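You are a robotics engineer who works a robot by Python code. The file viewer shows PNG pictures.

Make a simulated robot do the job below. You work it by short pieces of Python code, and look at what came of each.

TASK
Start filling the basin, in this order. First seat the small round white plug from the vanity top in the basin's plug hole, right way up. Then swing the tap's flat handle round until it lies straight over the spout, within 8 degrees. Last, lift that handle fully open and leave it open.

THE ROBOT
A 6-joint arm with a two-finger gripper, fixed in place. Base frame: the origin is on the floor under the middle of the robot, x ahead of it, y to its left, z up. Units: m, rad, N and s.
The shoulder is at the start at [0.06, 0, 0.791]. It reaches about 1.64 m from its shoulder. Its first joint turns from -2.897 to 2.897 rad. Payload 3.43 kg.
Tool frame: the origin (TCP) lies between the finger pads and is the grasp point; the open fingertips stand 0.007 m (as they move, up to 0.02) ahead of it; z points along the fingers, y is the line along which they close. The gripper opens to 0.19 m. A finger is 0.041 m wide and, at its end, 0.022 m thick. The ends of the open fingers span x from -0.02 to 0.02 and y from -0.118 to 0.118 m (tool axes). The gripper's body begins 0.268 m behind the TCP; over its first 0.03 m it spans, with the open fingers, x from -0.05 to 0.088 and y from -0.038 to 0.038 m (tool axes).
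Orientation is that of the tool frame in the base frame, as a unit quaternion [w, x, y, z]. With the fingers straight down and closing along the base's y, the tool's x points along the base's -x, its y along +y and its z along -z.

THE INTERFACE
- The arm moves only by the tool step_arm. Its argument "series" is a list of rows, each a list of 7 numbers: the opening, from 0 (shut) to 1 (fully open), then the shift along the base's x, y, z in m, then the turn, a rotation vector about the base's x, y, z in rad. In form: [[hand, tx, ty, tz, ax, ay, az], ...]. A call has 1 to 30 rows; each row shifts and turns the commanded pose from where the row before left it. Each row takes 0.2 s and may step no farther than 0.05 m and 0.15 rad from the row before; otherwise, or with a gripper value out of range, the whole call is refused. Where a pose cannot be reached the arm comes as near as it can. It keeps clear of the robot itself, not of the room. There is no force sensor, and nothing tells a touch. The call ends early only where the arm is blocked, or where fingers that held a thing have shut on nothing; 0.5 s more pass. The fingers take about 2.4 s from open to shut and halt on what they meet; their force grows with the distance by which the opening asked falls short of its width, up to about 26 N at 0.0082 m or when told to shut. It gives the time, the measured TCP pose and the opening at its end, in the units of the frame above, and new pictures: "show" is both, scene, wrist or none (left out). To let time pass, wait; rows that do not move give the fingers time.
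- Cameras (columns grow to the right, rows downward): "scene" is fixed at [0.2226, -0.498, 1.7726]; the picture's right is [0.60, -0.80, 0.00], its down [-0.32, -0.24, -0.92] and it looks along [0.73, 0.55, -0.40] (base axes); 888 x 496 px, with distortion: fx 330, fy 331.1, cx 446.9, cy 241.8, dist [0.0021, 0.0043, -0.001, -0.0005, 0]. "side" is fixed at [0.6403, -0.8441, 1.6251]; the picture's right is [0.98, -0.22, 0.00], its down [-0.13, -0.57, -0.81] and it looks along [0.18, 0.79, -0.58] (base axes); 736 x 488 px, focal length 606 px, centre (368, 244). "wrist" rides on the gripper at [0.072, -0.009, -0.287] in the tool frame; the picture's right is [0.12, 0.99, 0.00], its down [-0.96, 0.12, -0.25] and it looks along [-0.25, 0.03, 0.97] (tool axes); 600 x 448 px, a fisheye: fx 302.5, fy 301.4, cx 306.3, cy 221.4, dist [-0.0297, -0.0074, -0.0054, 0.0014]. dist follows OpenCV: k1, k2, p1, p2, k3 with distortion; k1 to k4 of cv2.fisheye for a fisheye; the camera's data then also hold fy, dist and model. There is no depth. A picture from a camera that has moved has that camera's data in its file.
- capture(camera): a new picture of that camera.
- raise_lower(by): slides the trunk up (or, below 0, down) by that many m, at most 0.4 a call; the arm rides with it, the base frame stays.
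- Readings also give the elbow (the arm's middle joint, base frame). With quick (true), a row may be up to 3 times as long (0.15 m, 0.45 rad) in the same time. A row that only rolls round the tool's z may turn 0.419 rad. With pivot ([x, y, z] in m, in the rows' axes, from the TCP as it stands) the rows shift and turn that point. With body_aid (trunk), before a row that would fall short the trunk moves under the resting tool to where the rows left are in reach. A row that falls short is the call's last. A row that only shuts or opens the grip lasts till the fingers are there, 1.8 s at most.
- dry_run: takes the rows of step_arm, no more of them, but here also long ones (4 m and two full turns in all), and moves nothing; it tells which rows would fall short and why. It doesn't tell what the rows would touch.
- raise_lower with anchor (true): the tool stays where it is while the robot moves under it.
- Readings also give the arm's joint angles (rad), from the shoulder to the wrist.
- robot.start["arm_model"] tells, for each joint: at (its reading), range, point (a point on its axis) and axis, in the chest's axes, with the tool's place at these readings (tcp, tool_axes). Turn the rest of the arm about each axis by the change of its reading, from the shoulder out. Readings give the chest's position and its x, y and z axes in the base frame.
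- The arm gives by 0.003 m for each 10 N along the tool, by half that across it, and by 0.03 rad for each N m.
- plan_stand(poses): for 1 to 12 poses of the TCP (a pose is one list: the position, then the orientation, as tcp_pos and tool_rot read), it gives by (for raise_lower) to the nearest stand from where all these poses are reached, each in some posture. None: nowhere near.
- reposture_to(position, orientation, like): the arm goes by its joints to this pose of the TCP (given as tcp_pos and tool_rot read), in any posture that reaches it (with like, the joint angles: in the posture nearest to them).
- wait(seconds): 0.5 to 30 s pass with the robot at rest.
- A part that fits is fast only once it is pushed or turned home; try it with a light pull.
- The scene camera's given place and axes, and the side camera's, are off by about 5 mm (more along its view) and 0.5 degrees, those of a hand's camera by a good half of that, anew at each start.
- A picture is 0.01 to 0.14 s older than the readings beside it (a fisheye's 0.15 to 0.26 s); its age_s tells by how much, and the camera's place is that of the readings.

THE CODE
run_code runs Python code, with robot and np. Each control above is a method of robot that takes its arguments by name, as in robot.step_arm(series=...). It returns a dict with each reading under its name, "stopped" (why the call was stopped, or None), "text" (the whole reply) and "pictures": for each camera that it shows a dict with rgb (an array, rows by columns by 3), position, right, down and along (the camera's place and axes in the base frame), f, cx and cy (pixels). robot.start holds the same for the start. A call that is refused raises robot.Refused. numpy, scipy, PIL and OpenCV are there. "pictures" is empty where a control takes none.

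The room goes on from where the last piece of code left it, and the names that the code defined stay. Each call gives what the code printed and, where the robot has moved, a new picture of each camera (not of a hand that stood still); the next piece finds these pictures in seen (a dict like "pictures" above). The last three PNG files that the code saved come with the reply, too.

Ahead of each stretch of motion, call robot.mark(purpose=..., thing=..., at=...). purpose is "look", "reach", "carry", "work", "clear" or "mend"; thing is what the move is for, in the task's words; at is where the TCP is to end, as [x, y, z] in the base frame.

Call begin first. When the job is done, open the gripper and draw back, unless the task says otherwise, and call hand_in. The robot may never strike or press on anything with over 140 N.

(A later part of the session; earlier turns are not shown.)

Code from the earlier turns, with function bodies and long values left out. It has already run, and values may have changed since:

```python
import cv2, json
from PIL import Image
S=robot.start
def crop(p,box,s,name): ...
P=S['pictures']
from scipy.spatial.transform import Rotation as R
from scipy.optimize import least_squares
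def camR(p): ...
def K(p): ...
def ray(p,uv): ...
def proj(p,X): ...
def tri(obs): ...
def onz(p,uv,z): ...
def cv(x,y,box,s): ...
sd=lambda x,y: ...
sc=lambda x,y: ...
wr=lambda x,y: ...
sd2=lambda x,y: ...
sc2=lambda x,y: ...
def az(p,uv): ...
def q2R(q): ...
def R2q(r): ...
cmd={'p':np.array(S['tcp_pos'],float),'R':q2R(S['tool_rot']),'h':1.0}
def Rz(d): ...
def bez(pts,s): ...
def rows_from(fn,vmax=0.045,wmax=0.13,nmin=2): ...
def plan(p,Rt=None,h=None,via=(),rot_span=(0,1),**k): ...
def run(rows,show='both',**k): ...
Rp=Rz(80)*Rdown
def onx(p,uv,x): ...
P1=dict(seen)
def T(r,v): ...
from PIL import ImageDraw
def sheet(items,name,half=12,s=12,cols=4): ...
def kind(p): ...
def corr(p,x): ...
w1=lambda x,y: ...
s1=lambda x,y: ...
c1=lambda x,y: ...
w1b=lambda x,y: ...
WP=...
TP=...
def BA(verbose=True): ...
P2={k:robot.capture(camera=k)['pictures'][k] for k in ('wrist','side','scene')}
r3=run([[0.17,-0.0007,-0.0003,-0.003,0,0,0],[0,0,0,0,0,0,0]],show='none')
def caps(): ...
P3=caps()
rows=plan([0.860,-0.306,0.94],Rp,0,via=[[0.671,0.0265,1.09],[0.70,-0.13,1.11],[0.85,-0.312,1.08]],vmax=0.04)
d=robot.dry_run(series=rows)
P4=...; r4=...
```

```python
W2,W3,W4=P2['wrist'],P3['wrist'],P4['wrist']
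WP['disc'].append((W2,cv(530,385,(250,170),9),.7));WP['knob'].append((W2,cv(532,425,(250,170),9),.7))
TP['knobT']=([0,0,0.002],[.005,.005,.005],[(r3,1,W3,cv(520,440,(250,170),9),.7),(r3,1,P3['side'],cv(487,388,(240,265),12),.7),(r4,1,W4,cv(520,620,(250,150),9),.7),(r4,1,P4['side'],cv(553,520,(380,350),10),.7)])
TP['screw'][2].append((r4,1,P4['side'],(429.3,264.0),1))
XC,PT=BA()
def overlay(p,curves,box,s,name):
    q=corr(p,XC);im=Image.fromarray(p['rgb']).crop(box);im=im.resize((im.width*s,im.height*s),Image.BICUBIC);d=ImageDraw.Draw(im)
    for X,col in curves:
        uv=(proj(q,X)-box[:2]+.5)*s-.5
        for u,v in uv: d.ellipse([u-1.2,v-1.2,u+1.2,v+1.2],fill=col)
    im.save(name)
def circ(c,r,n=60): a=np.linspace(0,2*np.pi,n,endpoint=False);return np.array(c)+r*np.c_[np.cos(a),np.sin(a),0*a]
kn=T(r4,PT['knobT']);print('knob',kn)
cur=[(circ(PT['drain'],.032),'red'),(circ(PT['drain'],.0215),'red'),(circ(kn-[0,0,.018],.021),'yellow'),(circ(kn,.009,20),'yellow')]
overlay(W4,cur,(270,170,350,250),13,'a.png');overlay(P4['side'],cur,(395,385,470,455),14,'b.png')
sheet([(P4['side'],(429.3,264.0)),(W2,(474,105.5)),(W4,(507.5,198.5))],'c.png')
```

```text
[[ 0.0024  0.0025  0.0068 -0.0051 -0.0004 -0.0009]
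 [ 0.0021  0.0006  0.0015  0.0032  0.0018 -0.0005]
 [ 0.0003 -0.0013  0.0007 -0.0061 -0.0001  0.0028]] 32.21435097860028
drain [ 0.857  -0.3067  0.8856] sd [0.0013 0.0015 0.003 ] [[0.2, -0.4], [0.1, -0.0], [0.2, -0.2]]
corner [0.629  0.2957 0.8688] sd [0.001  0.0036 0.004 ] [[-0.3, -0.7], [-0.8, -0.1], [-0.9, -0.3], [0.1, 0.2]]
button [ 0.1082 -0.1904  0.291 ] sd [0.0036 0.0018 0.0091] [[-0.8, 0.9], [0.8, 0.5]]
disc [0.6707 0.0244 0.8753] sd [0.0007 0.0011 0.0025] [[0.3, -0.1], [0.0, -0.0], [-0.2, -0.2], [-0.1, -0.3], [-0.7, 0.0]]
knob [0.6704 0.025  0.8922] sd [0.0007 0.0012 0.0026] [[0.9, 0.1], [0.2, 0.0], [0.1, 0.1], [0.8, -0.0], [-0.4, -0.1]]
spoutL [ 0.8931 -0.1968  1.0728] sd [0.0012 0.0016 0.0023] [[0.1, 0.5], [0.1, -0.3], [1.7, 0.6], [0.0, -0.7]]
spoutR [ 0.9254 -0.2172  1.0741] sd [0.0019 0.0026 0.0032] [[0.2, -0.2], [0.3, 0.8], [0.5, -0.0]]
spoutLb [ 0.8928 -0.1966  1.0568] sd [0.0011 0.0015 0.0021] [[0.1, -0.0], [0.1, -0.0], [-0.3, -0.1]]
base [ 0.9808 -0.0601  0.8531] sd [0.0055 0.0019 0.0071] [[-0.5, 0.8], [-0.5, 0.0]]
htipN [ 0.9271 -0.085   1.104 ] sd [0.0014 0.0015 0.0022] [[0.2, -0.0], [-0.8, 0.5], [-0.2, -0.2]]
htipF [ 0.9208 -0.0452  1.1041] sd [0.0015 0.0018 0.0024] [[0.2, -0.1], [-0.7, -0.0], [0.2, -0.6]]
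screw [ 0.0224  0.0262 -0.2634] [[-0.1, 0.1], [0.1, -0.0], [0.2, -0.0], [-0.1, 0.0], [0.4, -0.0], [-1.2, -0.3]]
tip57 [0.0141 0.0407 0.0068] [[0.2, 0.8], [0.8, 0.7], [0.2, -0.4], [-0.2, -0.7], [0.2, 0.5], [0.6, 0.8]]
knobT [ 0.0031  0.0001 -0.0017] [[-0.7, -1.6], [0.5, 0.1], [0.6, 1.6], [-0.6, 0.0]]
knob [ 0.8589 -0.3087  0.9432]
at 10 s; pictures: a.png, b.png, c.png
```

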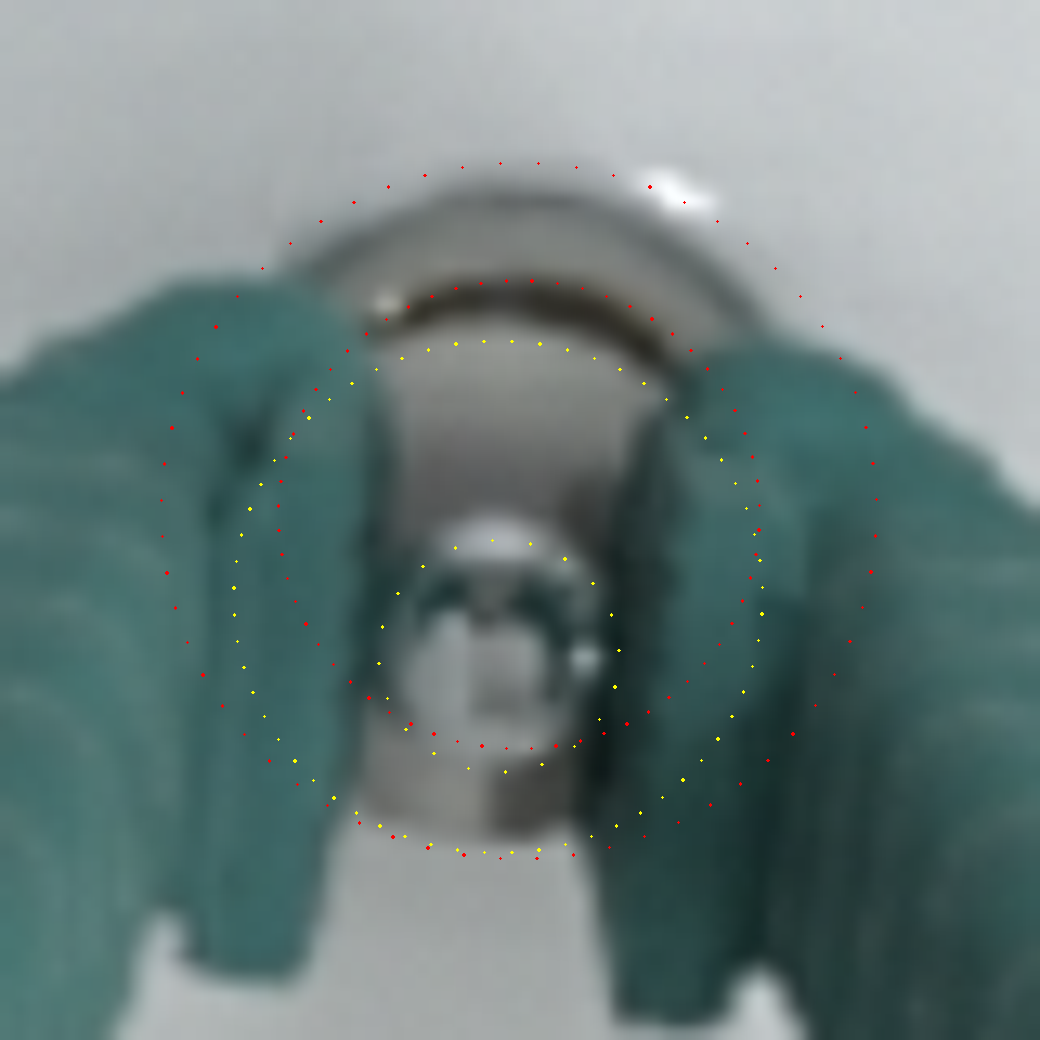

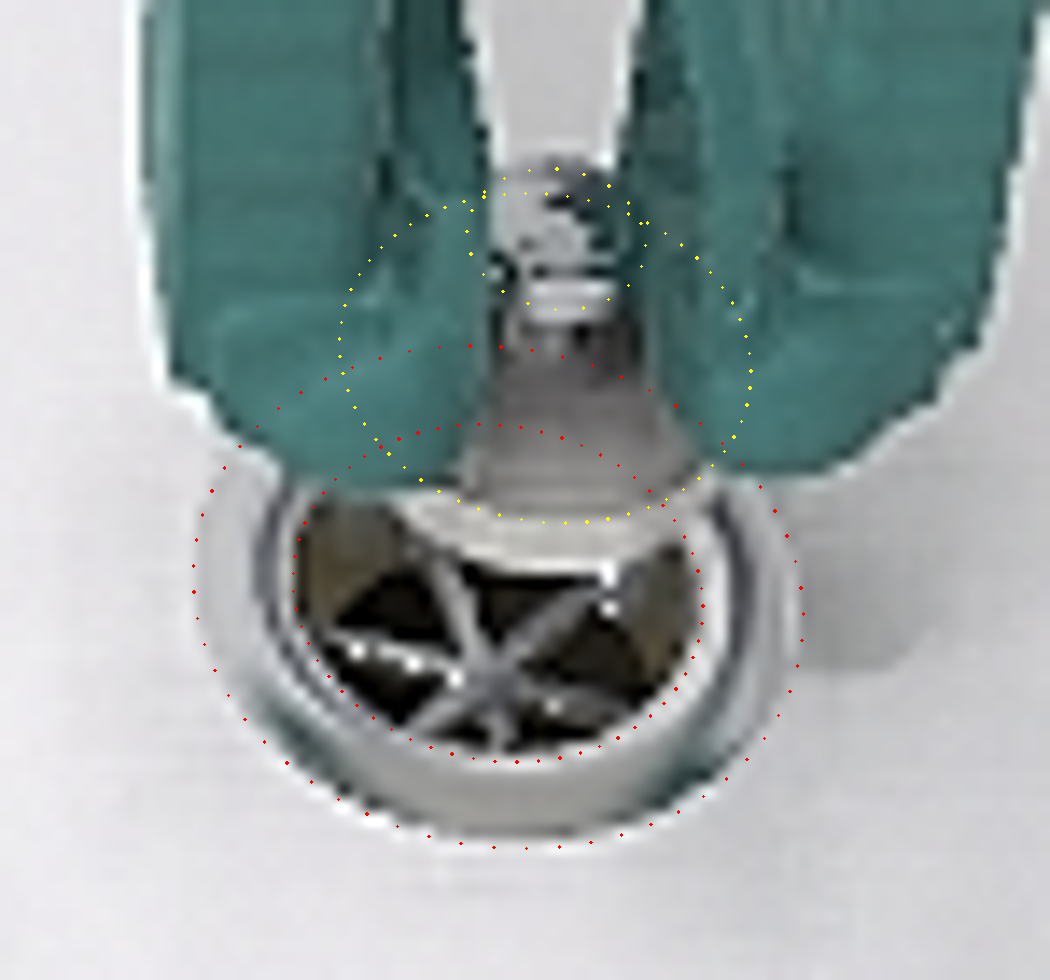

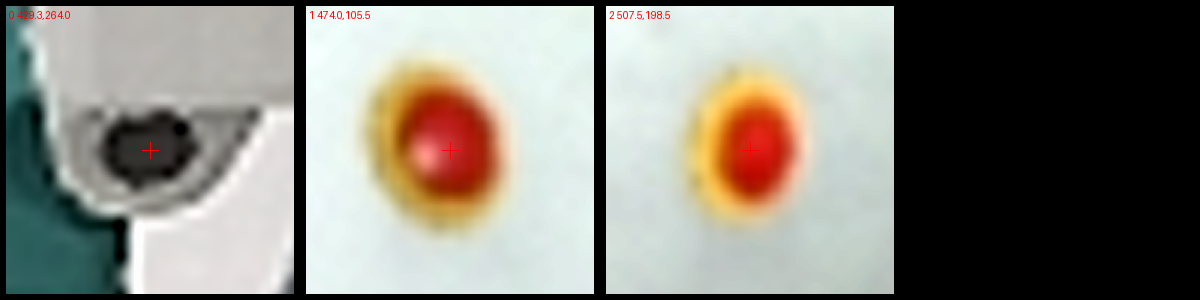

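```python
robot.mark(purpose='carry',thing='small round white plug',at=[0.8585,-0.303,0.913])
r5=run(plan([0.8585,-0.303,0.913],via=[[0.8585,-0.303,0.93]],vmax=0.02),show='none');P5=caps()
crop(P5['wrist'],(270,170,350,250),13,'a.png');crop(P5['side'],(395,385,470,455),14,'b.png');crop(P5['scene'],(495,400,565,465),14,'c.png')
```

```text
clock: 11.4
tcp_pos: [0.8595, -0.3019, 0.9132]
tool_rot: [0.0, -0.644, 0.765, 0.0]
gripper_width: 0.0167
joint angles: [0.361, 0.442, 0.0, 1.381, 0.0, 1.318, -1.761]
elbow: [0.3856, -0.1245, 1.4085]
joints allow a turn about the tool's z of: [4.712, -1.222]
trunk travel left (down, up): [-0.166, 0.074]
chest position: [0.0002, 0.0002, 0.7924]
chest axes: [[1.0, 0.0, -0.0001], [0.0, 1.0, 0.0001], [0.0001, -0.0001, 1.0]]
cmd [ 0.8585 -0.303   0.913 ] err [0.001  0.0011 0.0002] rot err [0.     0.     0.0032]
at 11 s; pictures: scene, wrist, side, a.png, b.png, c.png
```

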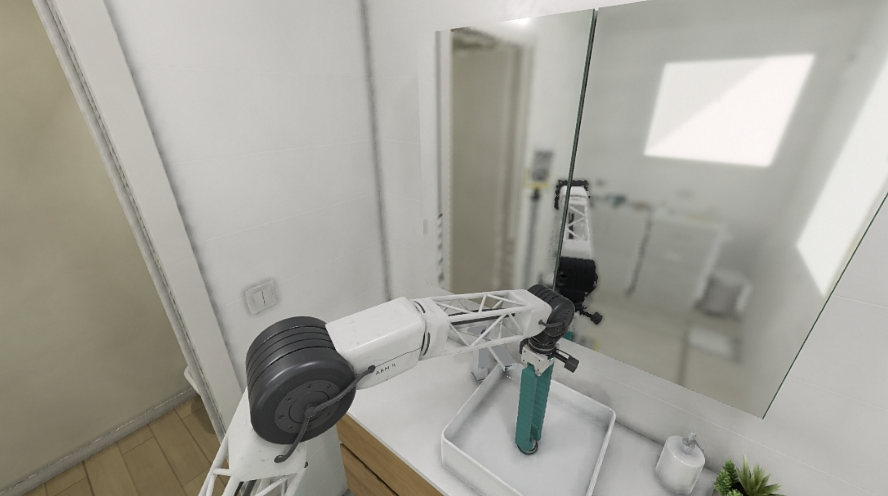

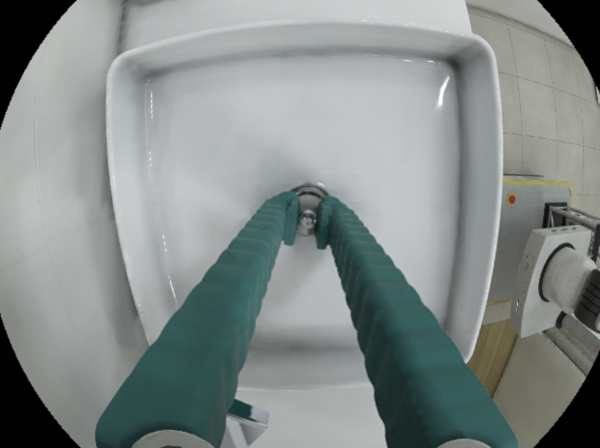

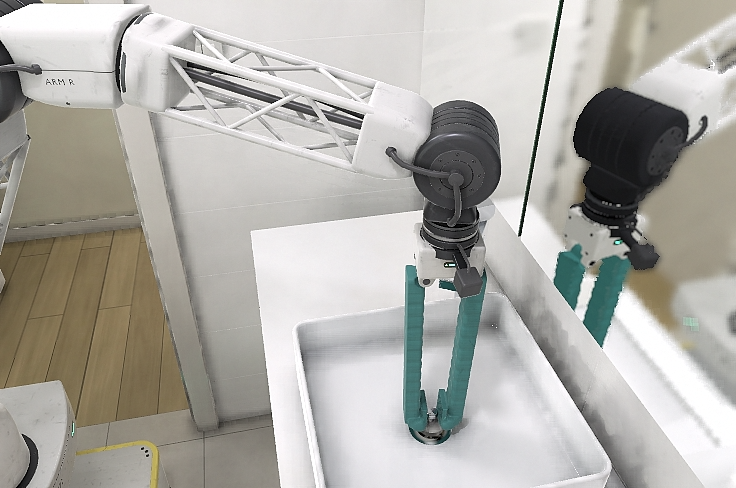

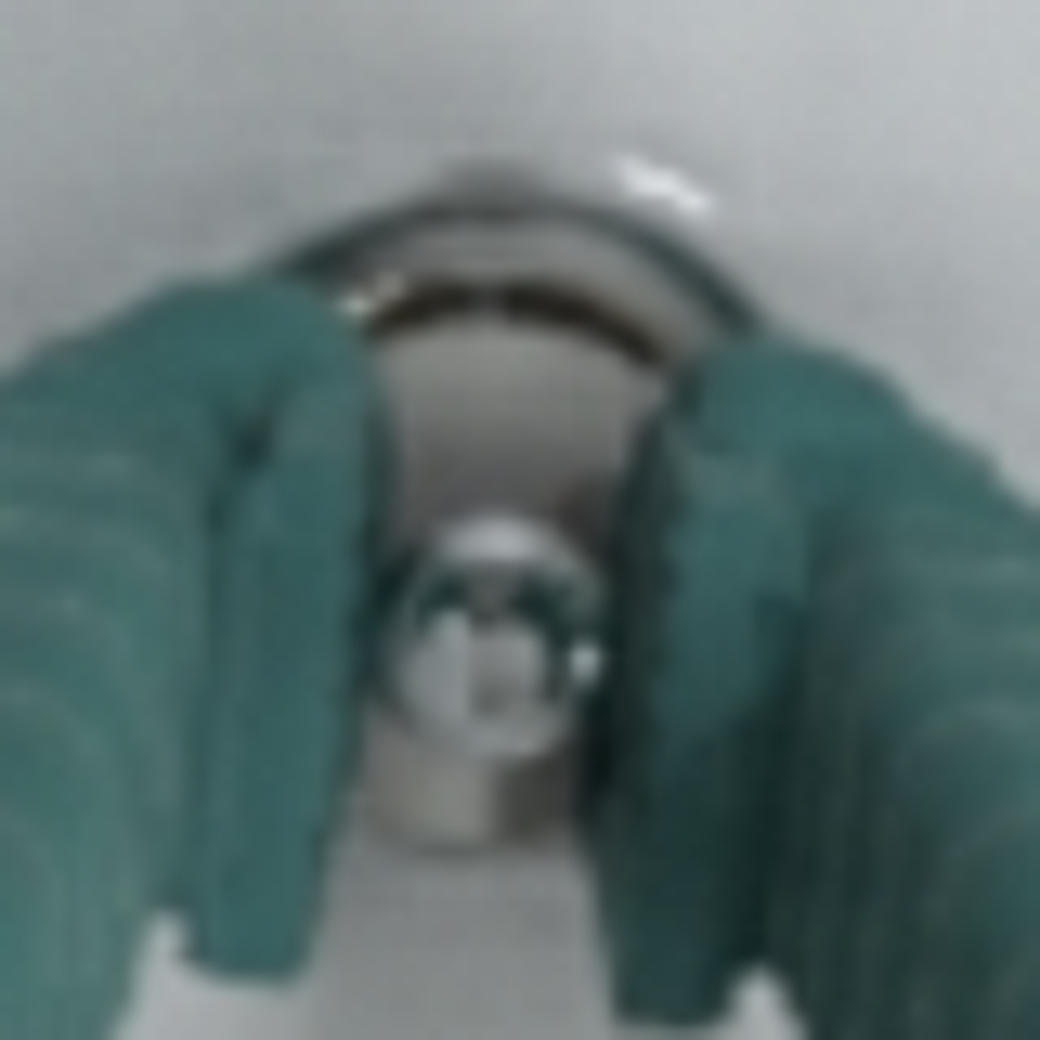

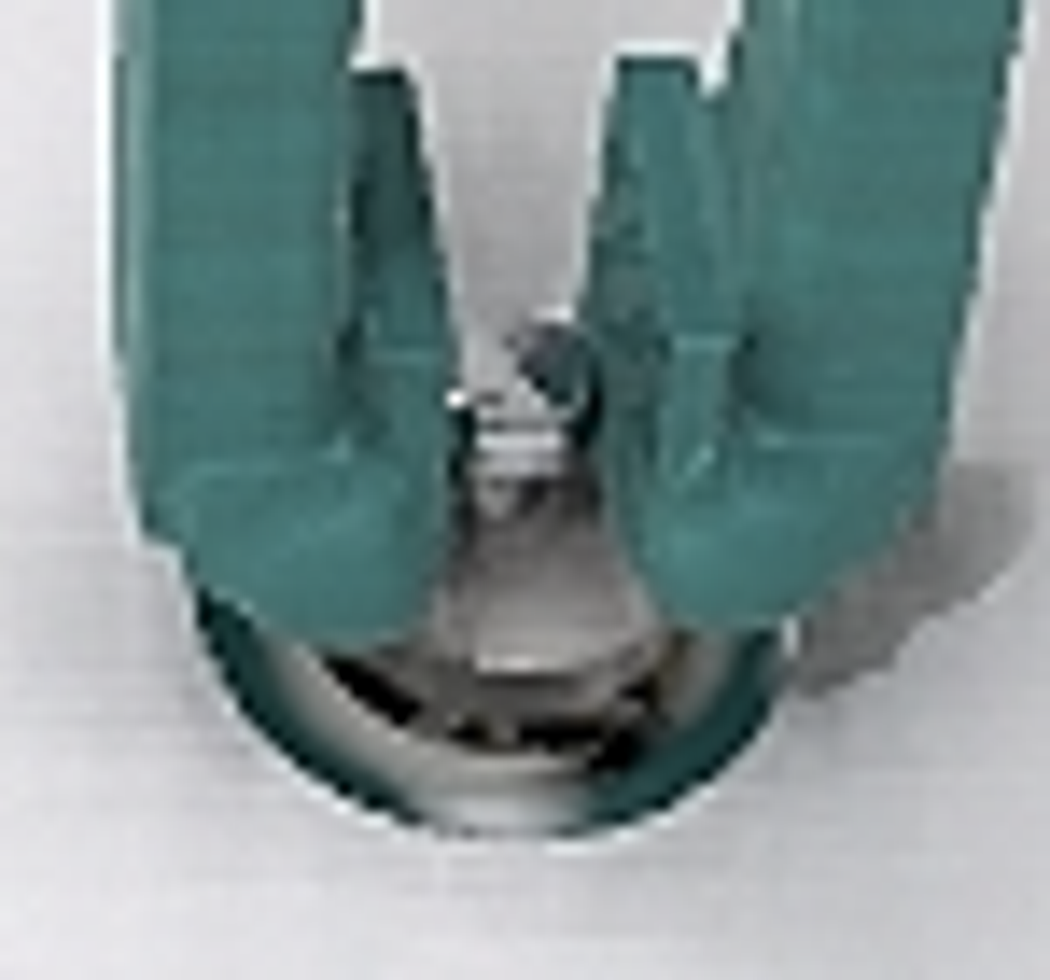

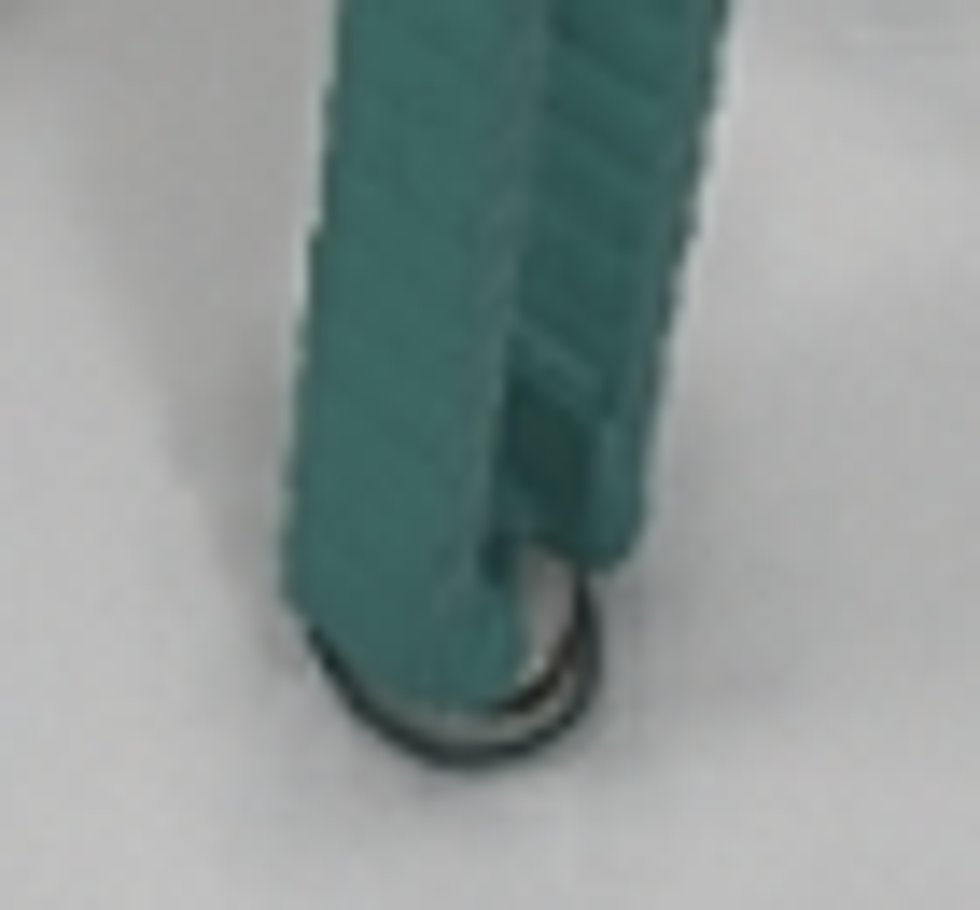

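```python
robot.mark(purpose='work',thing='small round white plug',at=[0.8585,-0.303,0.896])
r6=run(plan([0.8585,-0.303,0.896],vmax=0.008),show='none');P6=caps()
crop(P6['wrist'],(270,170,350,250),13,'a.png');crop(P6['side'],(395,385,470,455),14,'b.png');crop(P6['scene'],(495,400,565,465),14,'c.png')
print(P5['wrist']['position'],P6['wrist']['position'])
```

```text
clock: 12.5
tcp_pos: [0.8584, -0.3045, 0.9021]
tool_rot: [0.0, -0.644, 0.765, -0.002]
gripper_width: 0.0167
joint angles: [0.363, 0.445, 0.0, 1.401, -0.002, 1.293, -1.763]
elbow: [0.3836, -0.1239, 1.4107]
joints allow a turn about the tool's z of: [4.712, -1.222]
trunk travel left (down, up): [-0.166, 0.074]
chest position: [-0.0002, 0.0003, 0.7927]
chest axes: [[1.0, -0.0005, 0.0004], [0.0005, 1.0, 0.0], [-0.0004, 0.0, 1.0]]
cmd [ 0.8585 -0.303   0.896 ] err [-0.0001 -0.0015  0.0061] rot err [-0.0031 -0.0026  0.0032]
[ 0.8563 -0.3749  1.2019] [ 0.8536 -0.3758  1.1895]
at 13 s; pictures: scene, wrist, side, a.png, b.png, c.png
```

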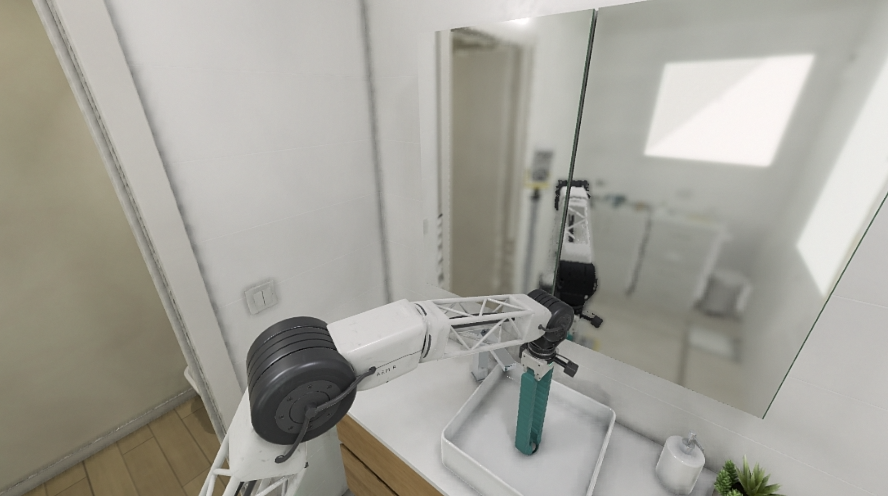

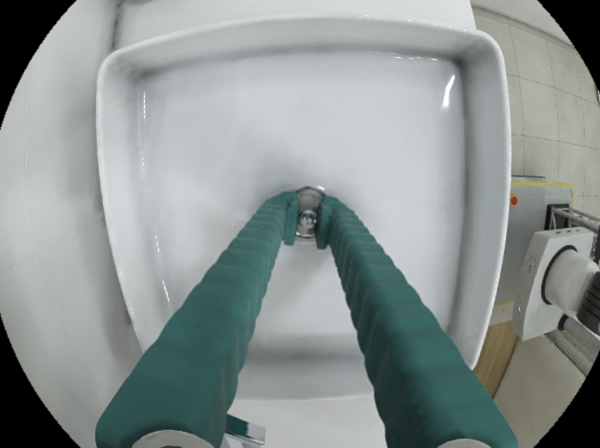

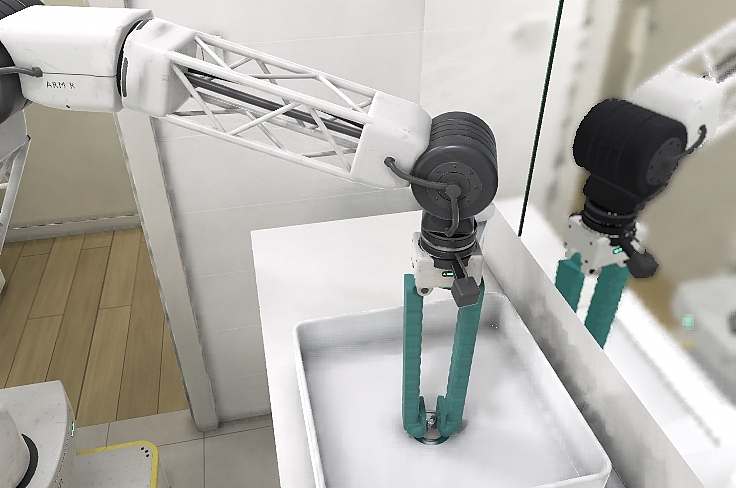

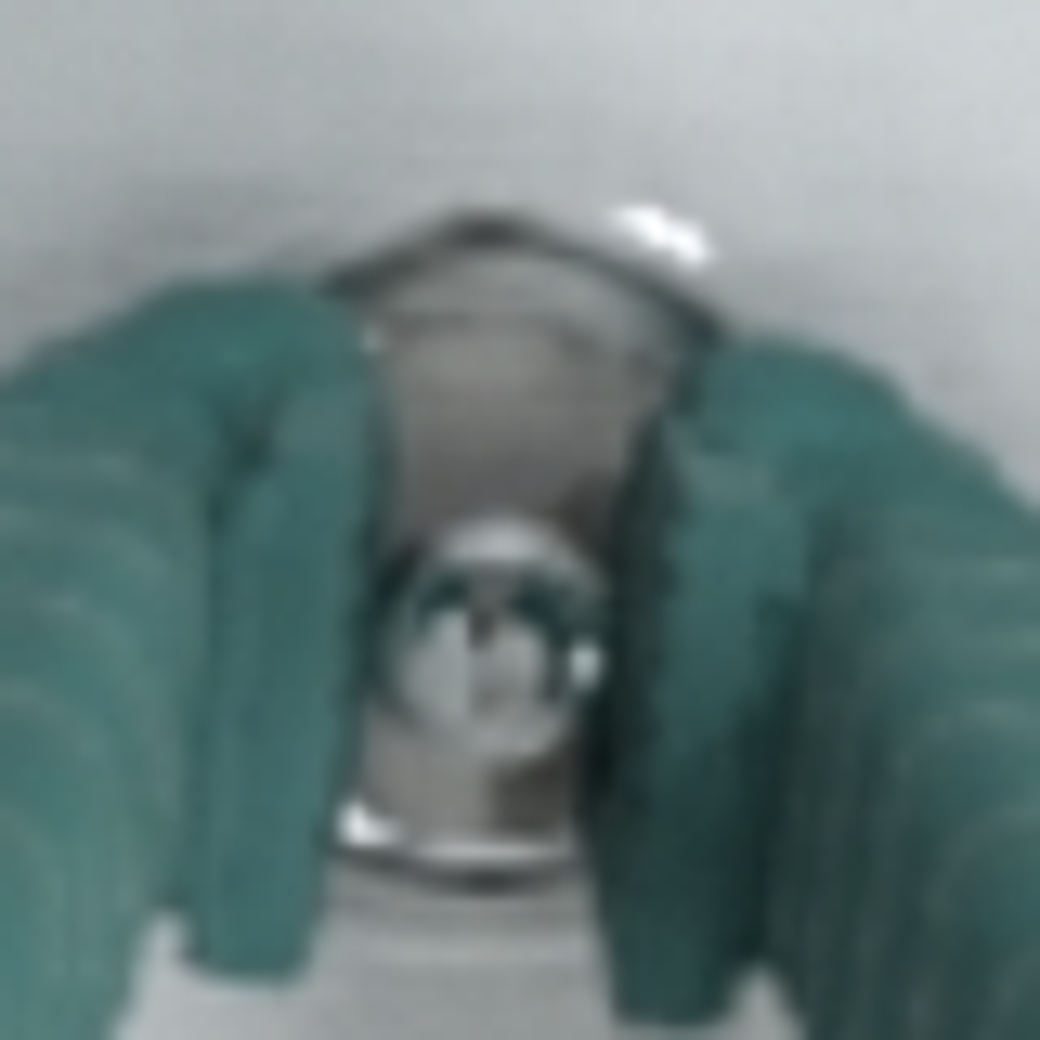

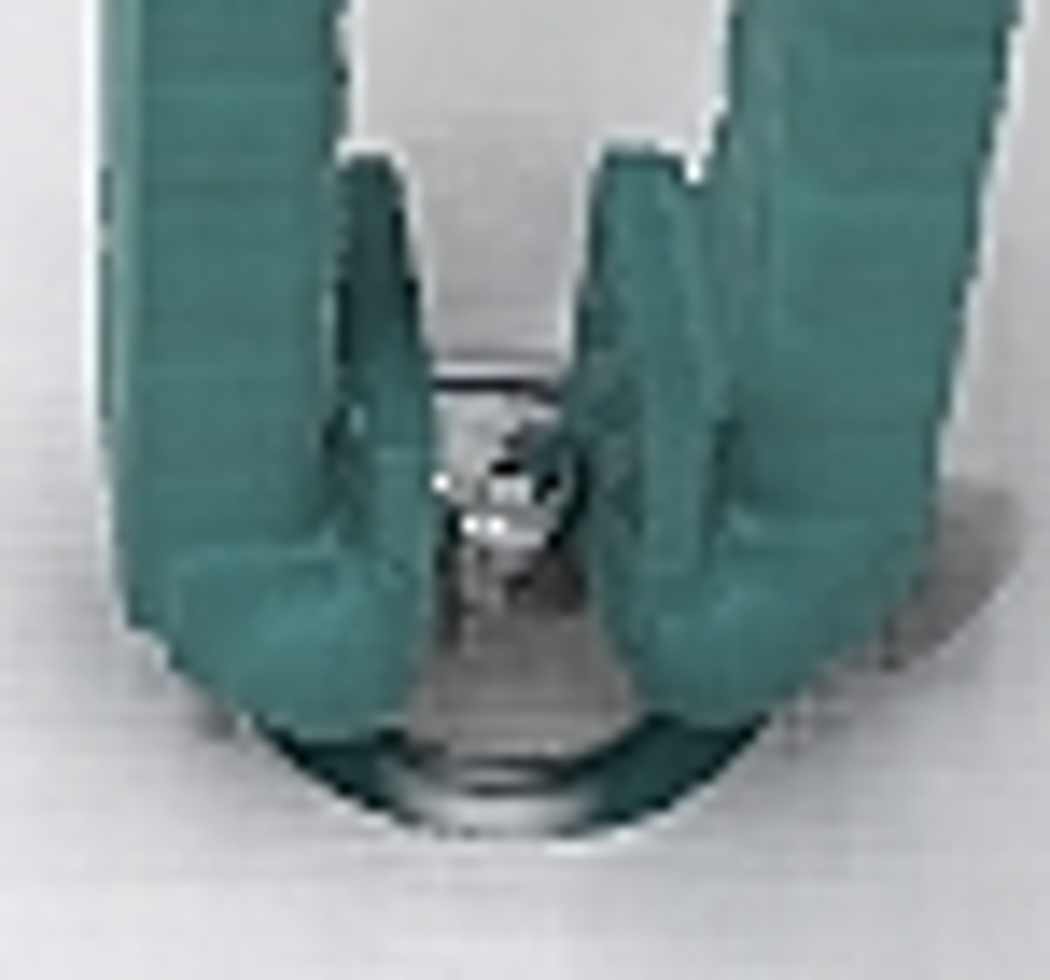

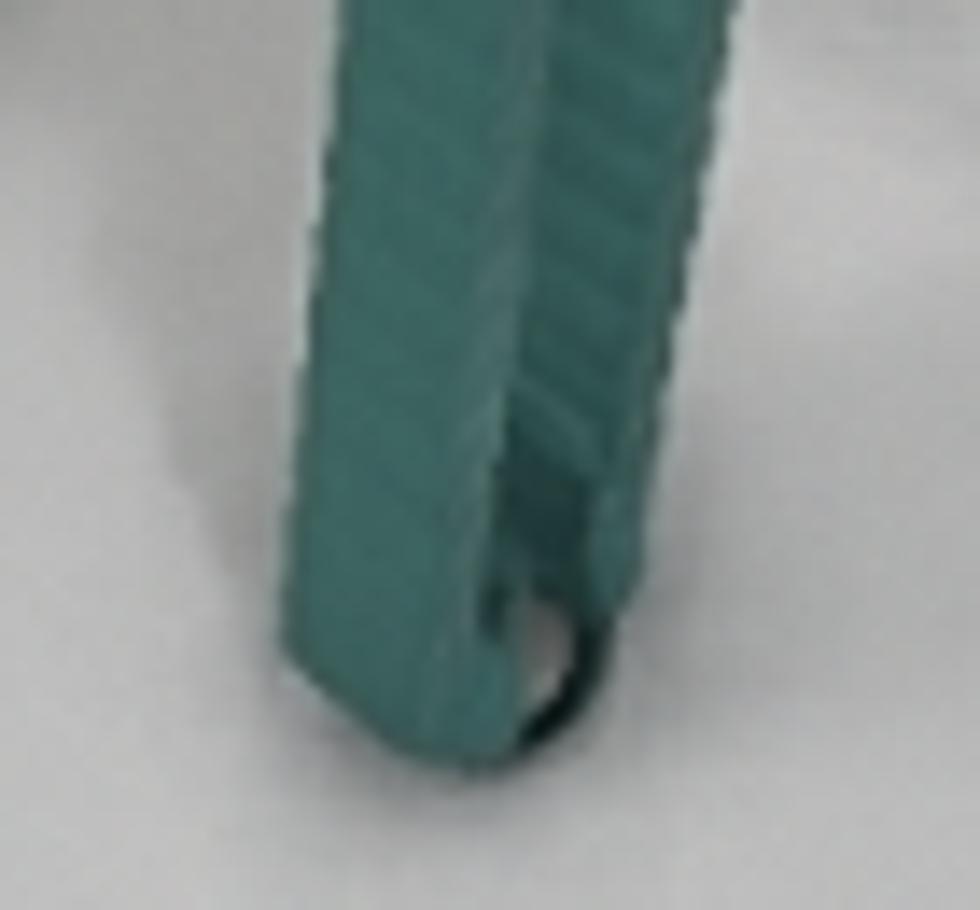

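```python
robot.mark(purpose='work',thing='small round white plug',at=[0.8585,-0.303,0.9028])
r7=run(plan([0.8585,-0.303,0.9028],vmax=0.008),show='none');P7=caps()
crop(P7['wrist'],(270,170,350,250),13,'a.png');crop(P7['side'],(395,385,470,455),14,'b.png')
print(P7['wrist']['position'])
def shift(a,b,box):
    g=lambda p:cv2.GaussianBlur(cv2.cvtColor(p['rgb'],cv2.COLOR_RGB2GRAY).astype('float32'),(0,0),1)[box[1]:box[3],box[0]:box[2]]
    M=np.eye(2,3,dtype='float32');c,M=cv2.findTransformECC(g(a),g(b),M,cv2.MOTION_TRANSLATION);return M[:,2],c
for a,b in((P5,P6),(P6,P7)): print(shift(a['side'],b['side'],(425,160,485,290)),shift(a['side'],b['side'],(400,380,470,420)))
```

```text
clock: 13.3
tcp_pos: [0.8585, -0.3045, 0.9021]
tool_rot: [-0.002, -0.644, 0.765, 0.0]
gripper_width: 0.0167
joint angles: [0.363, 0.445, 0.0, 1.4, -0.003, 1.299, -1.761]
elbow: [0.3847, -0.1232, 1.4101]
joints allow a turn about the tool's z of: [4.712, -1.222]
trunk travel left (down, up): [-0.166, 0.074]
chest position: [0.0002, 0.0001, 0.7922]
chest axes: [[1.0, 0.0001, -0.0001], [-0.0001, 1.0, 0.0003], [0.0001, -0.0003, 1.0]]
cmd [ 0.8585 -0.303   0.9028] err [ 0.     -0.0015 -0.0007] rot err [-0.0026  0.0031  0.0032]
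[ 0.8551 -0.3768  1.1889]
(array([-2.3051,  9.4435], dtype=float32), 0.9663359083259911) (array([-1.1446,  6.1378], dtype=float32), 0.984838946976485)
(array([ 0.7544, -0.1443], dtype=float32), 0.9967621192674249) (array([0.1097, 0.0159], dtype=float32), 0.9969056019873895)
at 13 s; pictures: scene, wrist, side, a.png, b.png
```

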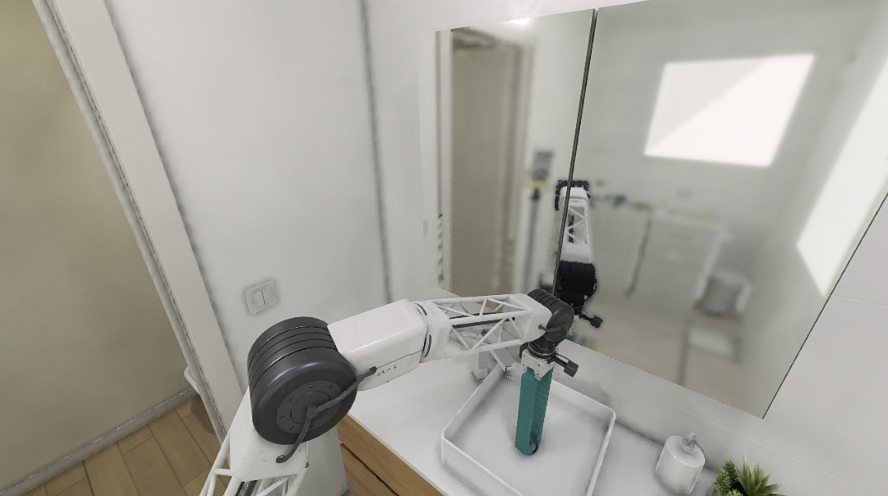

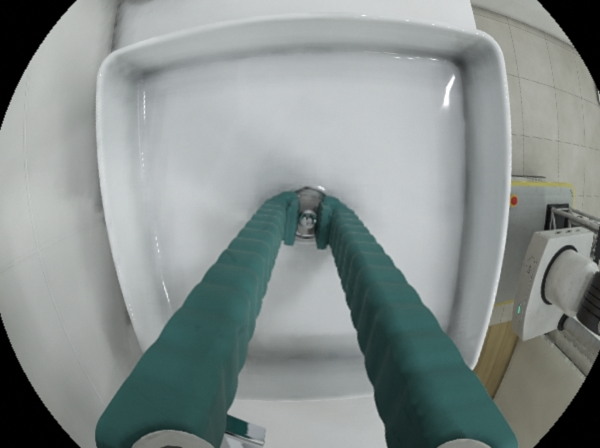

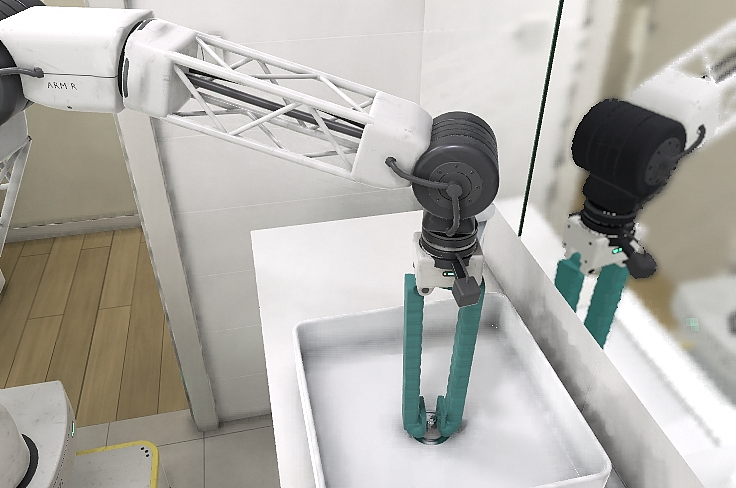

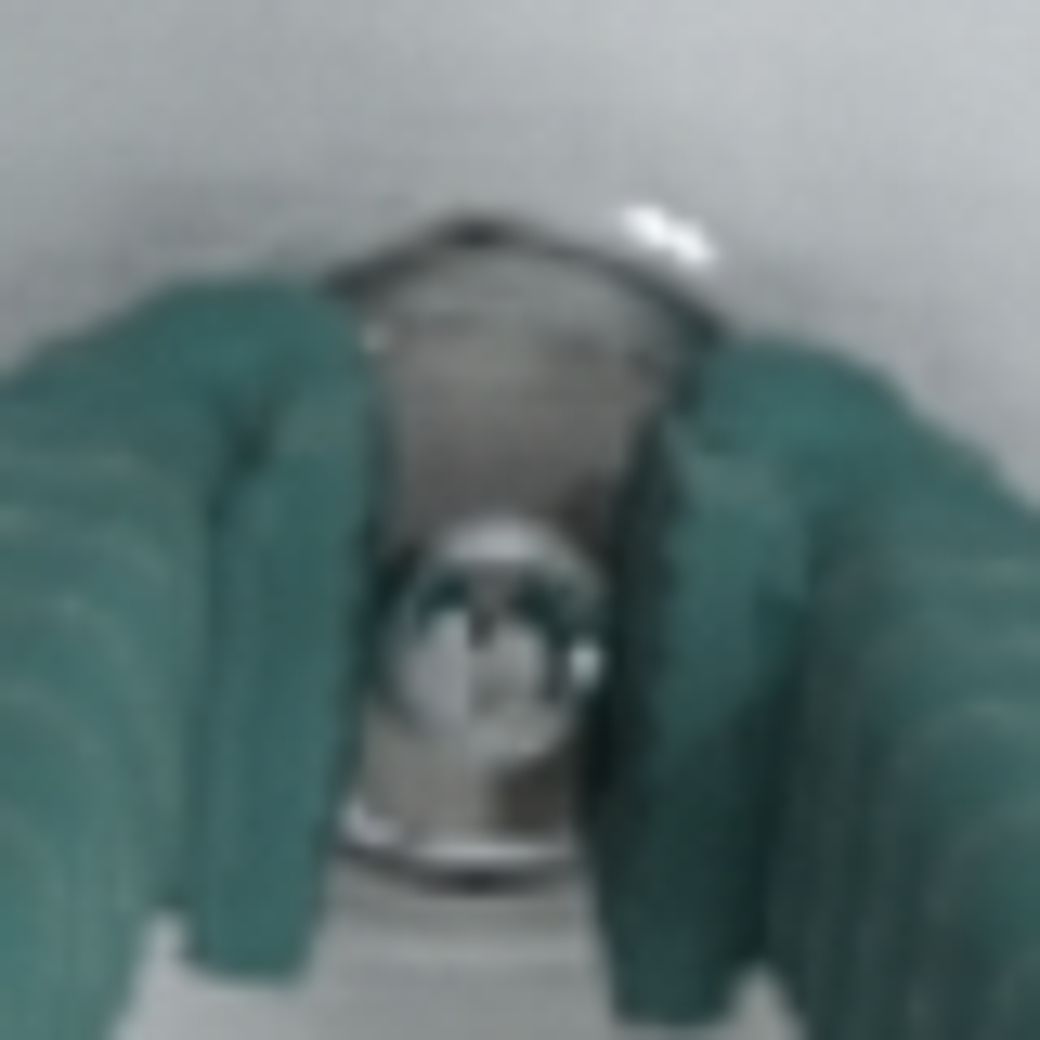

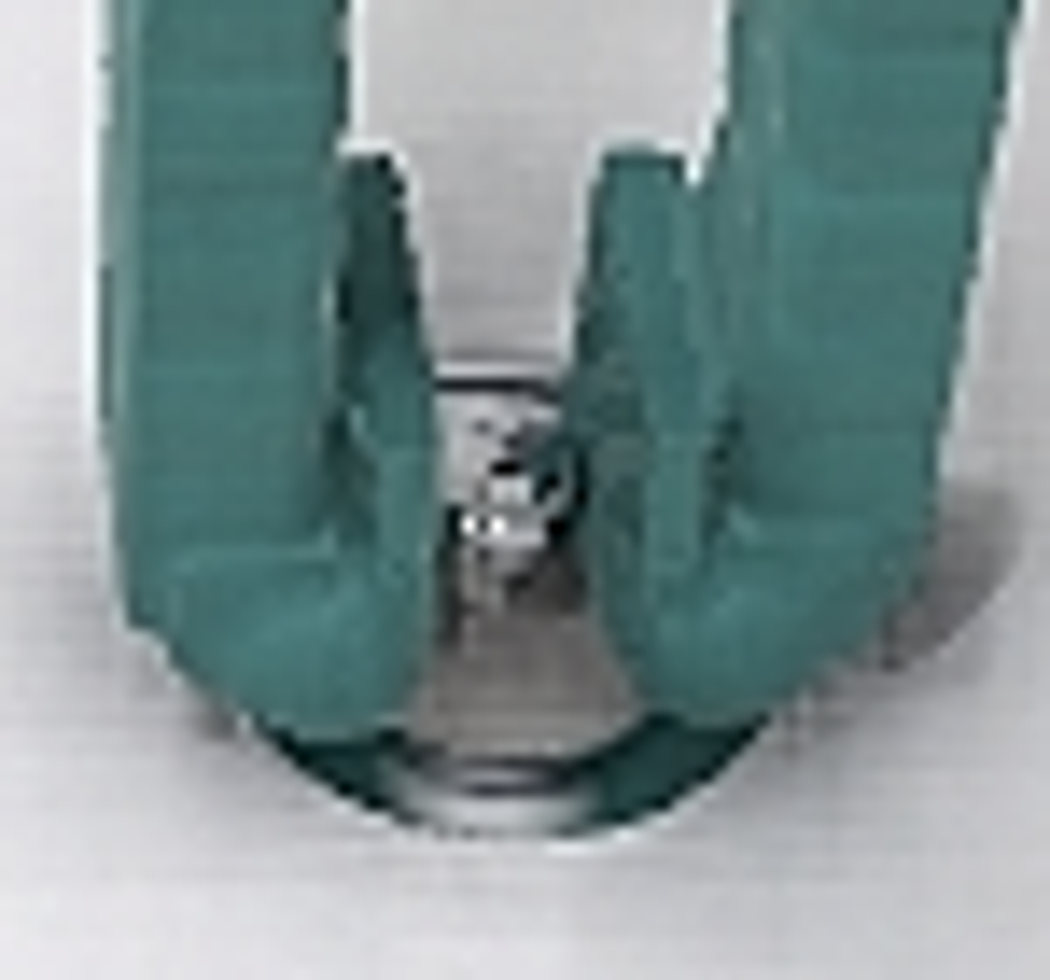

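```python
SDc=corr(P['side'],XC);SCc=corr(P1['scene'],XC)
f2=lambda x,y:cv(x,y,(410,180),10); g2=lambda x,y:cv(x,y,(450,305),14)
print('back near',tri([(SDc,f2(842,248)),(SCc,g2(575,172))]))
print('back far',tri([(SDc,f2(735,122)),(SCc,g2(425,135))]))
H={n:onz(SDc,f2(*q),1.108) for n,q in dict(bn=(842,248),bf=(735,122),tn2=(330,345),tf2=(245,222)).items()};print(H)
Sp={n:onz(SDc,f2(*q),1.073) for n,q in dict(l0=(295,985),l1=(543,372),r0=(552,1042),r1=(772,402)).items()};print(Sp)
hd=lambda v:np.degrees(np.arctan2(v[1],v[0]))%360
print(hd(H['tn2']-H['bn']),hd(H['tf2']-H['bf']),hd(Sp['l0']-Sp['l1']),hd(Sp['r0']-Sp['r1']))
def isect(a,b,c,d):
    t=np.linalg.solve(np.array([(b-a)[:2],(c-d)[:2]]).T,(c-a)[:2]);return a+t[0]*(b-a)
piv=isect((H['bn']+H['bf'])/2,(H['tn2']+H['tf2'])/2,(Sp['l0']+Sp['r0'])/2,(Sp['l1']+Sp['r1'])/2);print('pivot',piv)
o1,d1=az(SDc,(520,235));o2,d2=az(SCc,(587,75))
t=np.linalg.solve(np.array([d1,-d2]).T,o2-o1);ms=o1+t[0]*d1;print('mirror seam',onx(SDc,(520,235),ms[0]))
def Rtool(head,pitch):
    a,b=np.radians([head,pitch]);z=np.array([np.cos(a)*np.cos(b),np.sin(a)*np.cos(b),-np.sin(b)])
    y=np.array([np.sin(a),-np.cos(a),0]);return R.from_matrix(np.array([np.cross(y,z),y,z]).T)
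print(Rtool(9,6).as_matrix())
AM=S['arm_model']
def FK(q):
    Rm=R.identity();t=np.zeros(3);pts=[]
    for i in range(7):
        p=np.array(AM['point'][i]);a=np.array(AM['axis'][i]);pts.append(Rm.apply(p)+t+[0,0,.7924])
        Ri=R.from_rotvec(a*(q[i]-AM['at'][i]));t=t+Rm.apply(p-Ri.apply(p));Rm=Rm*Ri
    return Rm.apply(AM['tcp'])+t+[0,0,.7924],Rm*R.from_matrix(np.array(AM['tool_axes']).T),pts
def IK(p,Rt,q0):
    def f(q):
        a,b,_=FK(q);return np.r_[a-p,0.3*(b*Rt.inv()).as_rotvec(),1e-4*(q-q0)]
    return least_squares(f,q0).x
def boxd(X,c,h,yaw=0):
    v=np.abs(Rz(-yaw).apply(X-np.array(c)))-h
    return (np.linalg.norm(np.maximum(v,0),axis=1)+np.minimum(v.max(1),0)).min()
def gpts(w):
    L=[]
    for z in np.linspace(0.02,-0.268,30):
        u=(0.02-z)/0.288;yi=w/2*(1-u)+0.02*u+(0.012 if z<-0.03 else 0);yo=(w/2+0.035)*(1-u)+0.05*u
        for x in(-.02,.02):
            for y in(yi,yo,-yi,-yo):L.append([x,y,z])
    for z in(-.268,-.3,-.33):
        for x in(-.05,0,.05,.1):
            for y in(-.045,.045):L.append([x,y,z])
    for v in np.vstack([np.eye(3),-np.eye(3)]):L.append(v*.075+[0,0,-.415])
    return np.array(L)
def check(rows,q):
    p,Rm=cmd['p'].copy(),cmd['R'];q=np.array(q,float)
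    for w in rows:
        p=p+w[1:4];Rm=R.from_rotvec(w[4:7])*Rm;X=p+Rm.apply(gpts(w[0]*.19 if w[0]>.1 else .04));q=IK(p,Rm,q)
        print(np.round(p,3),'cab %.3f spout %.3f rimL %.3f rimF %.3f'%(boxd(X,[1.058,-.3,1.598],[.1,.43,.4]),boxd(X,[.958,-.127,1.065],[.094,.02,.008],58),boxd(X,[.855,-.13,.92],[.18,.008,.055]),boxd(X,[.68,-.305,.92],[.008,.18,.055])),np.round(q,2))
Rh=Rtool(8.5,6);zh=Rh.apply([0,0,1])
grip=np.r_[piv[:2]+0.062*np.array([np.cos(np.radians(188.5)),np.sin(np.radians(188.5))]),1.106]
pre=grip-0.075*zh;print(grip,pre)
rows=plan(pre,Rh,0.4,via=[[0.8585,-0.303,1.05],[0.78,-0.24,1.12],pre-0.1*zh],rot_span=(0.05,0.92))
check(rows,r7['joint angles']);print(robot.dry_run(series=rows)['text'])
```

```text
back near (array([ 1.021 , -0.0788,  1.1122]), [array([ 0.4, -0.8]), array([-0. ,  0.5])])
back far (array([ 1.0164, -0.0411,  1.1119]), [array([-0.3,  0.5]), array([ 0. , -0.3])])
{'bn': array([ 1.0225, -0.0747,  1.108 ]), 'bf': array([ 1.0203, -0.0335,  1.108 ]), 'tn2': array([ 0.9326, -0.0846,  1.108 ]), 'tf2': array([ 0.9308, -0.0463,  1.108 ])}
{'l0': array([ 0.8932, -0.1959,  1.073 ]), 'l1': array([ 0.9845, -0.0487,  1.073 ]), 'r0': array([ 0.9252, -0.2163,  1.073 ]), 'r1': array([ 1.0184, -0.0655,  1.073 ])}
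186.2582543175986 188.18268568635568 238.21555948929765 238.2624028888523
pivot [ 1.0018 -0.0566  1.108 ]
mirror seam [ 0.9599 -0.2844  1.1987]
[[ 0.1032  0.1564  0.9823]
 [ 0.0164 -0.9877  0.1556]
 [ 0.9945  0.     -0.1045]]
[ 0.9404 -0.0658  1.106 ] [ 0.8667 -0.0768  1.1138]
[ 0.858 -0.303  0.917] cab 0.026 spout 0.076 rimL 0.132 rimF 0.095 [ 0.36  0.44  0.    1.38  0.    1.32 -1.76]
[ 0.857 -0.301  0.94 ] cab 0.037 spout 0.070 rimL 0.133 rimF 0.094 [ 0.35  0.41 -0.    1.38 -0.01  1.32 -1.78]
[ 0.853 -0.298  0.965] cab 0.069 spout 0.058 rimL 0.134 rimF 0.093 [ 0.33  0.35  0.    1.44 -0.05  1.24 -1.83]
[ 0.848 -0.292  0.988] cab 0.087 spout 0.049 rimL 0.134 rimF 0.089 [ 0.31  0.29 -0.    1.5  -0.09  1.15 -1.88]
[ 0.842 -0.285  1.009] cab 0.098 spout 0.042 rimL 0.125 rimF 0.085 [ 0.3   0.22 -0.    1.58 -0.13  1.05 -1.93]
[ 0.836 -0.276  1.027] cab 0.107 spout 0.034 rimL 0.117 rimF 0.083 [ 0.28  0.16 -0.    1.65 -0.16  0.95 -1.98]
[ 0.829 -0.265  1.044] cab 0.114 spout 0.025 rimL 0.112 rimF 0.082 [ 0.26  0.09 -0.    1.73 -0.2   0.84 -2.02]
[ 0.823 -0.253  1.058] cab 0.118 spout 0.014 rimL 0.110 rimF 0.085 [ 0.24  0.04  0.    1.81 -0.23  0.73 -2.07]
[ 0.816 -0.24   1.071] cab 0.120 spout 0.014 rimL 0.111 rimF 0.089 [ 0.23 -0.02  0.    1.89 -0.27  0.62 -2.11]
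[ 0.811 -0.225  1.082] cab 0.119 spout 0.034 rimL 0.110 rimF 0.094 [ 0.21 -0.07  0.    1.97 -0.31  0.5  -2.14]
[ 0.806 -0.209  1.091] cab 0.116 spout 0.052 rimL 0.111 rimF 0.101 [ 0.2  -0.11 -0.    2.05 -0.35  0.38 -2.18]
[ 0.803 -0.193  1.099] cab 0.117 spout 0.064 rimL 0.113 rimF 0.109 [ 0.2  -0.15 -0.    2.12 -0.4   0.25 -2.21]
[ 0.801 -0.176  1.105] cab 0.119 spout 0.080 rimL 0.111 rimF 0.116 [ 0.2  -0.17 -0.    2.19 -0.48  0.12 -2.21]
[ 0.801 -0.159  1.11 ] cab 0.122 spout 0.086 rimL 0.109 rimF 0.124 [ 0.21 -0.19 -0.    2.25 -0.09 -0.02 -2.69]
[ 0.803 -0.143  1.114] cab 0.124 spout 0.084 rimL 0.109 rimF 0.130 [ 0.23 -0.19 -0.    2.31 -0.45 -0.17 -2.42]
[ 0.807 -0.127  1.116] cab 0.127 spout 0.081 rimL 0.110 rimF 0.135 [ 0.26 -0.18 -0.    2.36 -0.53 -0.32 -2.46]
[ 0.814 -0.113  1.117] cab 0.128 spout 0.070 rimL 0.112 rimF 0.138 [ 0.29 -0.16 -0.    2.4  -0.59 -0.48 -2.51]
[ 0.823 -0.1    1.117] cab 0.128 spout 0.059 rimL 0.116 rimF 0.139 [ 0.33 -0.12 -0.    2.42 -0.65 -0.64 -2.57]
[ 0.835 -0.089  1.117] cab 0.113 spout 0.050 rimL 0.119 rimF 0.138 [ 0.36 -0.07 -0.    2.44 -0.71 -0.8  -2.64]
[ 0.853 -0.08   1.115] cab 0.098 spout 0.039 rimL 0.119 rimF 0.138 [ 0.35 -0.03 -0.    2.42 -0.7  -0.83 -2.68]
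[ 0.867 -0.077  1.114] cab 0.089 spout 0.030 rimL 0.117 rimF 0.135 [ 0.33 -0.01 -0.    2.41 -0.67 -0.83 -2.7 ]
every row is in reach
at 13 s; pictures: scene, wrist, side
```

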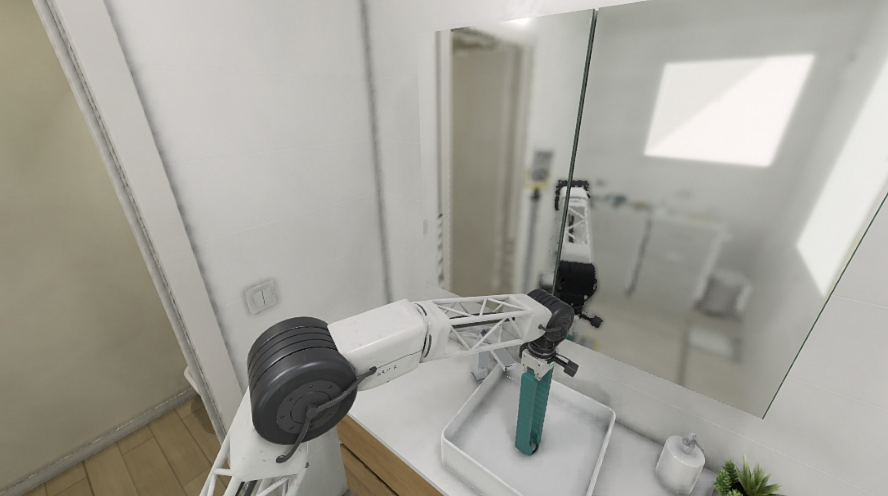

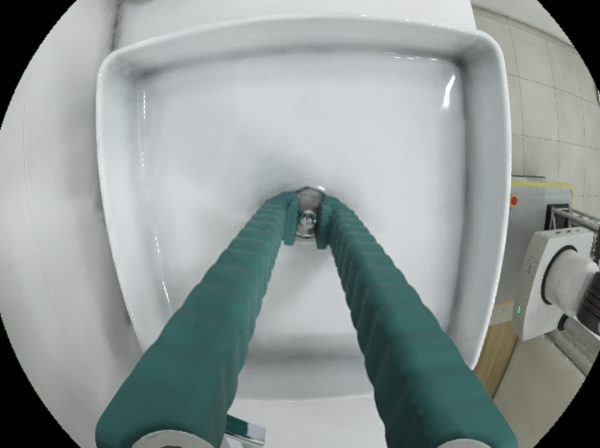

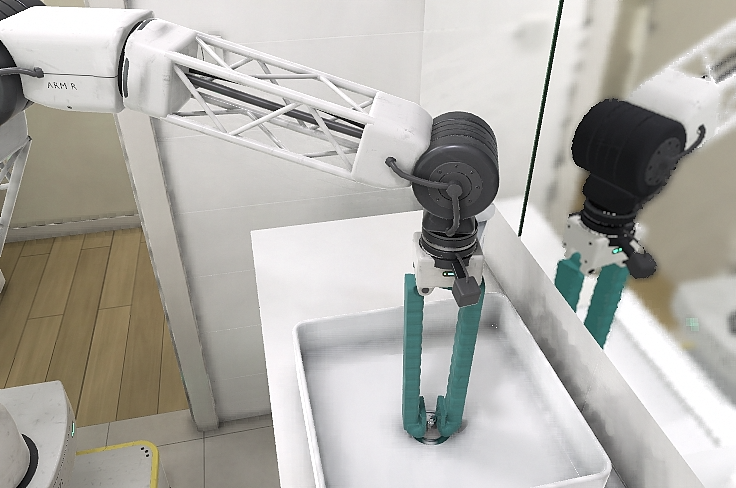

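```python
def minsing(via,span=(0.05,0.92)):
    rv=(Rh*cmd['R'].inv()).as_rotvec();q=np.array(r7['joint angles'],float);best=(9,0);prev=None
    for s in np.linspace(0.3,0.8,11):
        p=bez([cmd['p'],*via,pre],s);Rm=R.from_rotvec(rv*np.clip((s-span[0])/(span[1]-span[0]),0,1))*cmd['R']
        q=IK(p,Rm,q);v=q[5]*np.array([np.cos(q[4]),np.sin(q[4])])
        if prev is not None and prev[0]>0>=v[0]: return prev[1]+(v[1]-prev[1])*prev[0]/(prev[0]-v[0])
        prev=v
for yy in(-0.32,-0.29,-0.26,-0.23,-0.2):
    print(yy,minsing([[0.85,-0.303,1.05],[0.73,yy,1.12],pre-0.11*zh]))
```

```text
-0.32 0.062477654952991915
-0.29 0.04127914675796864
-0.26 0.020097938422690986
-0.23 -0.0010926780678467852
-0.2 -0.022609072643692517
at 13 s; pictures: none, as the robot has not moved
```

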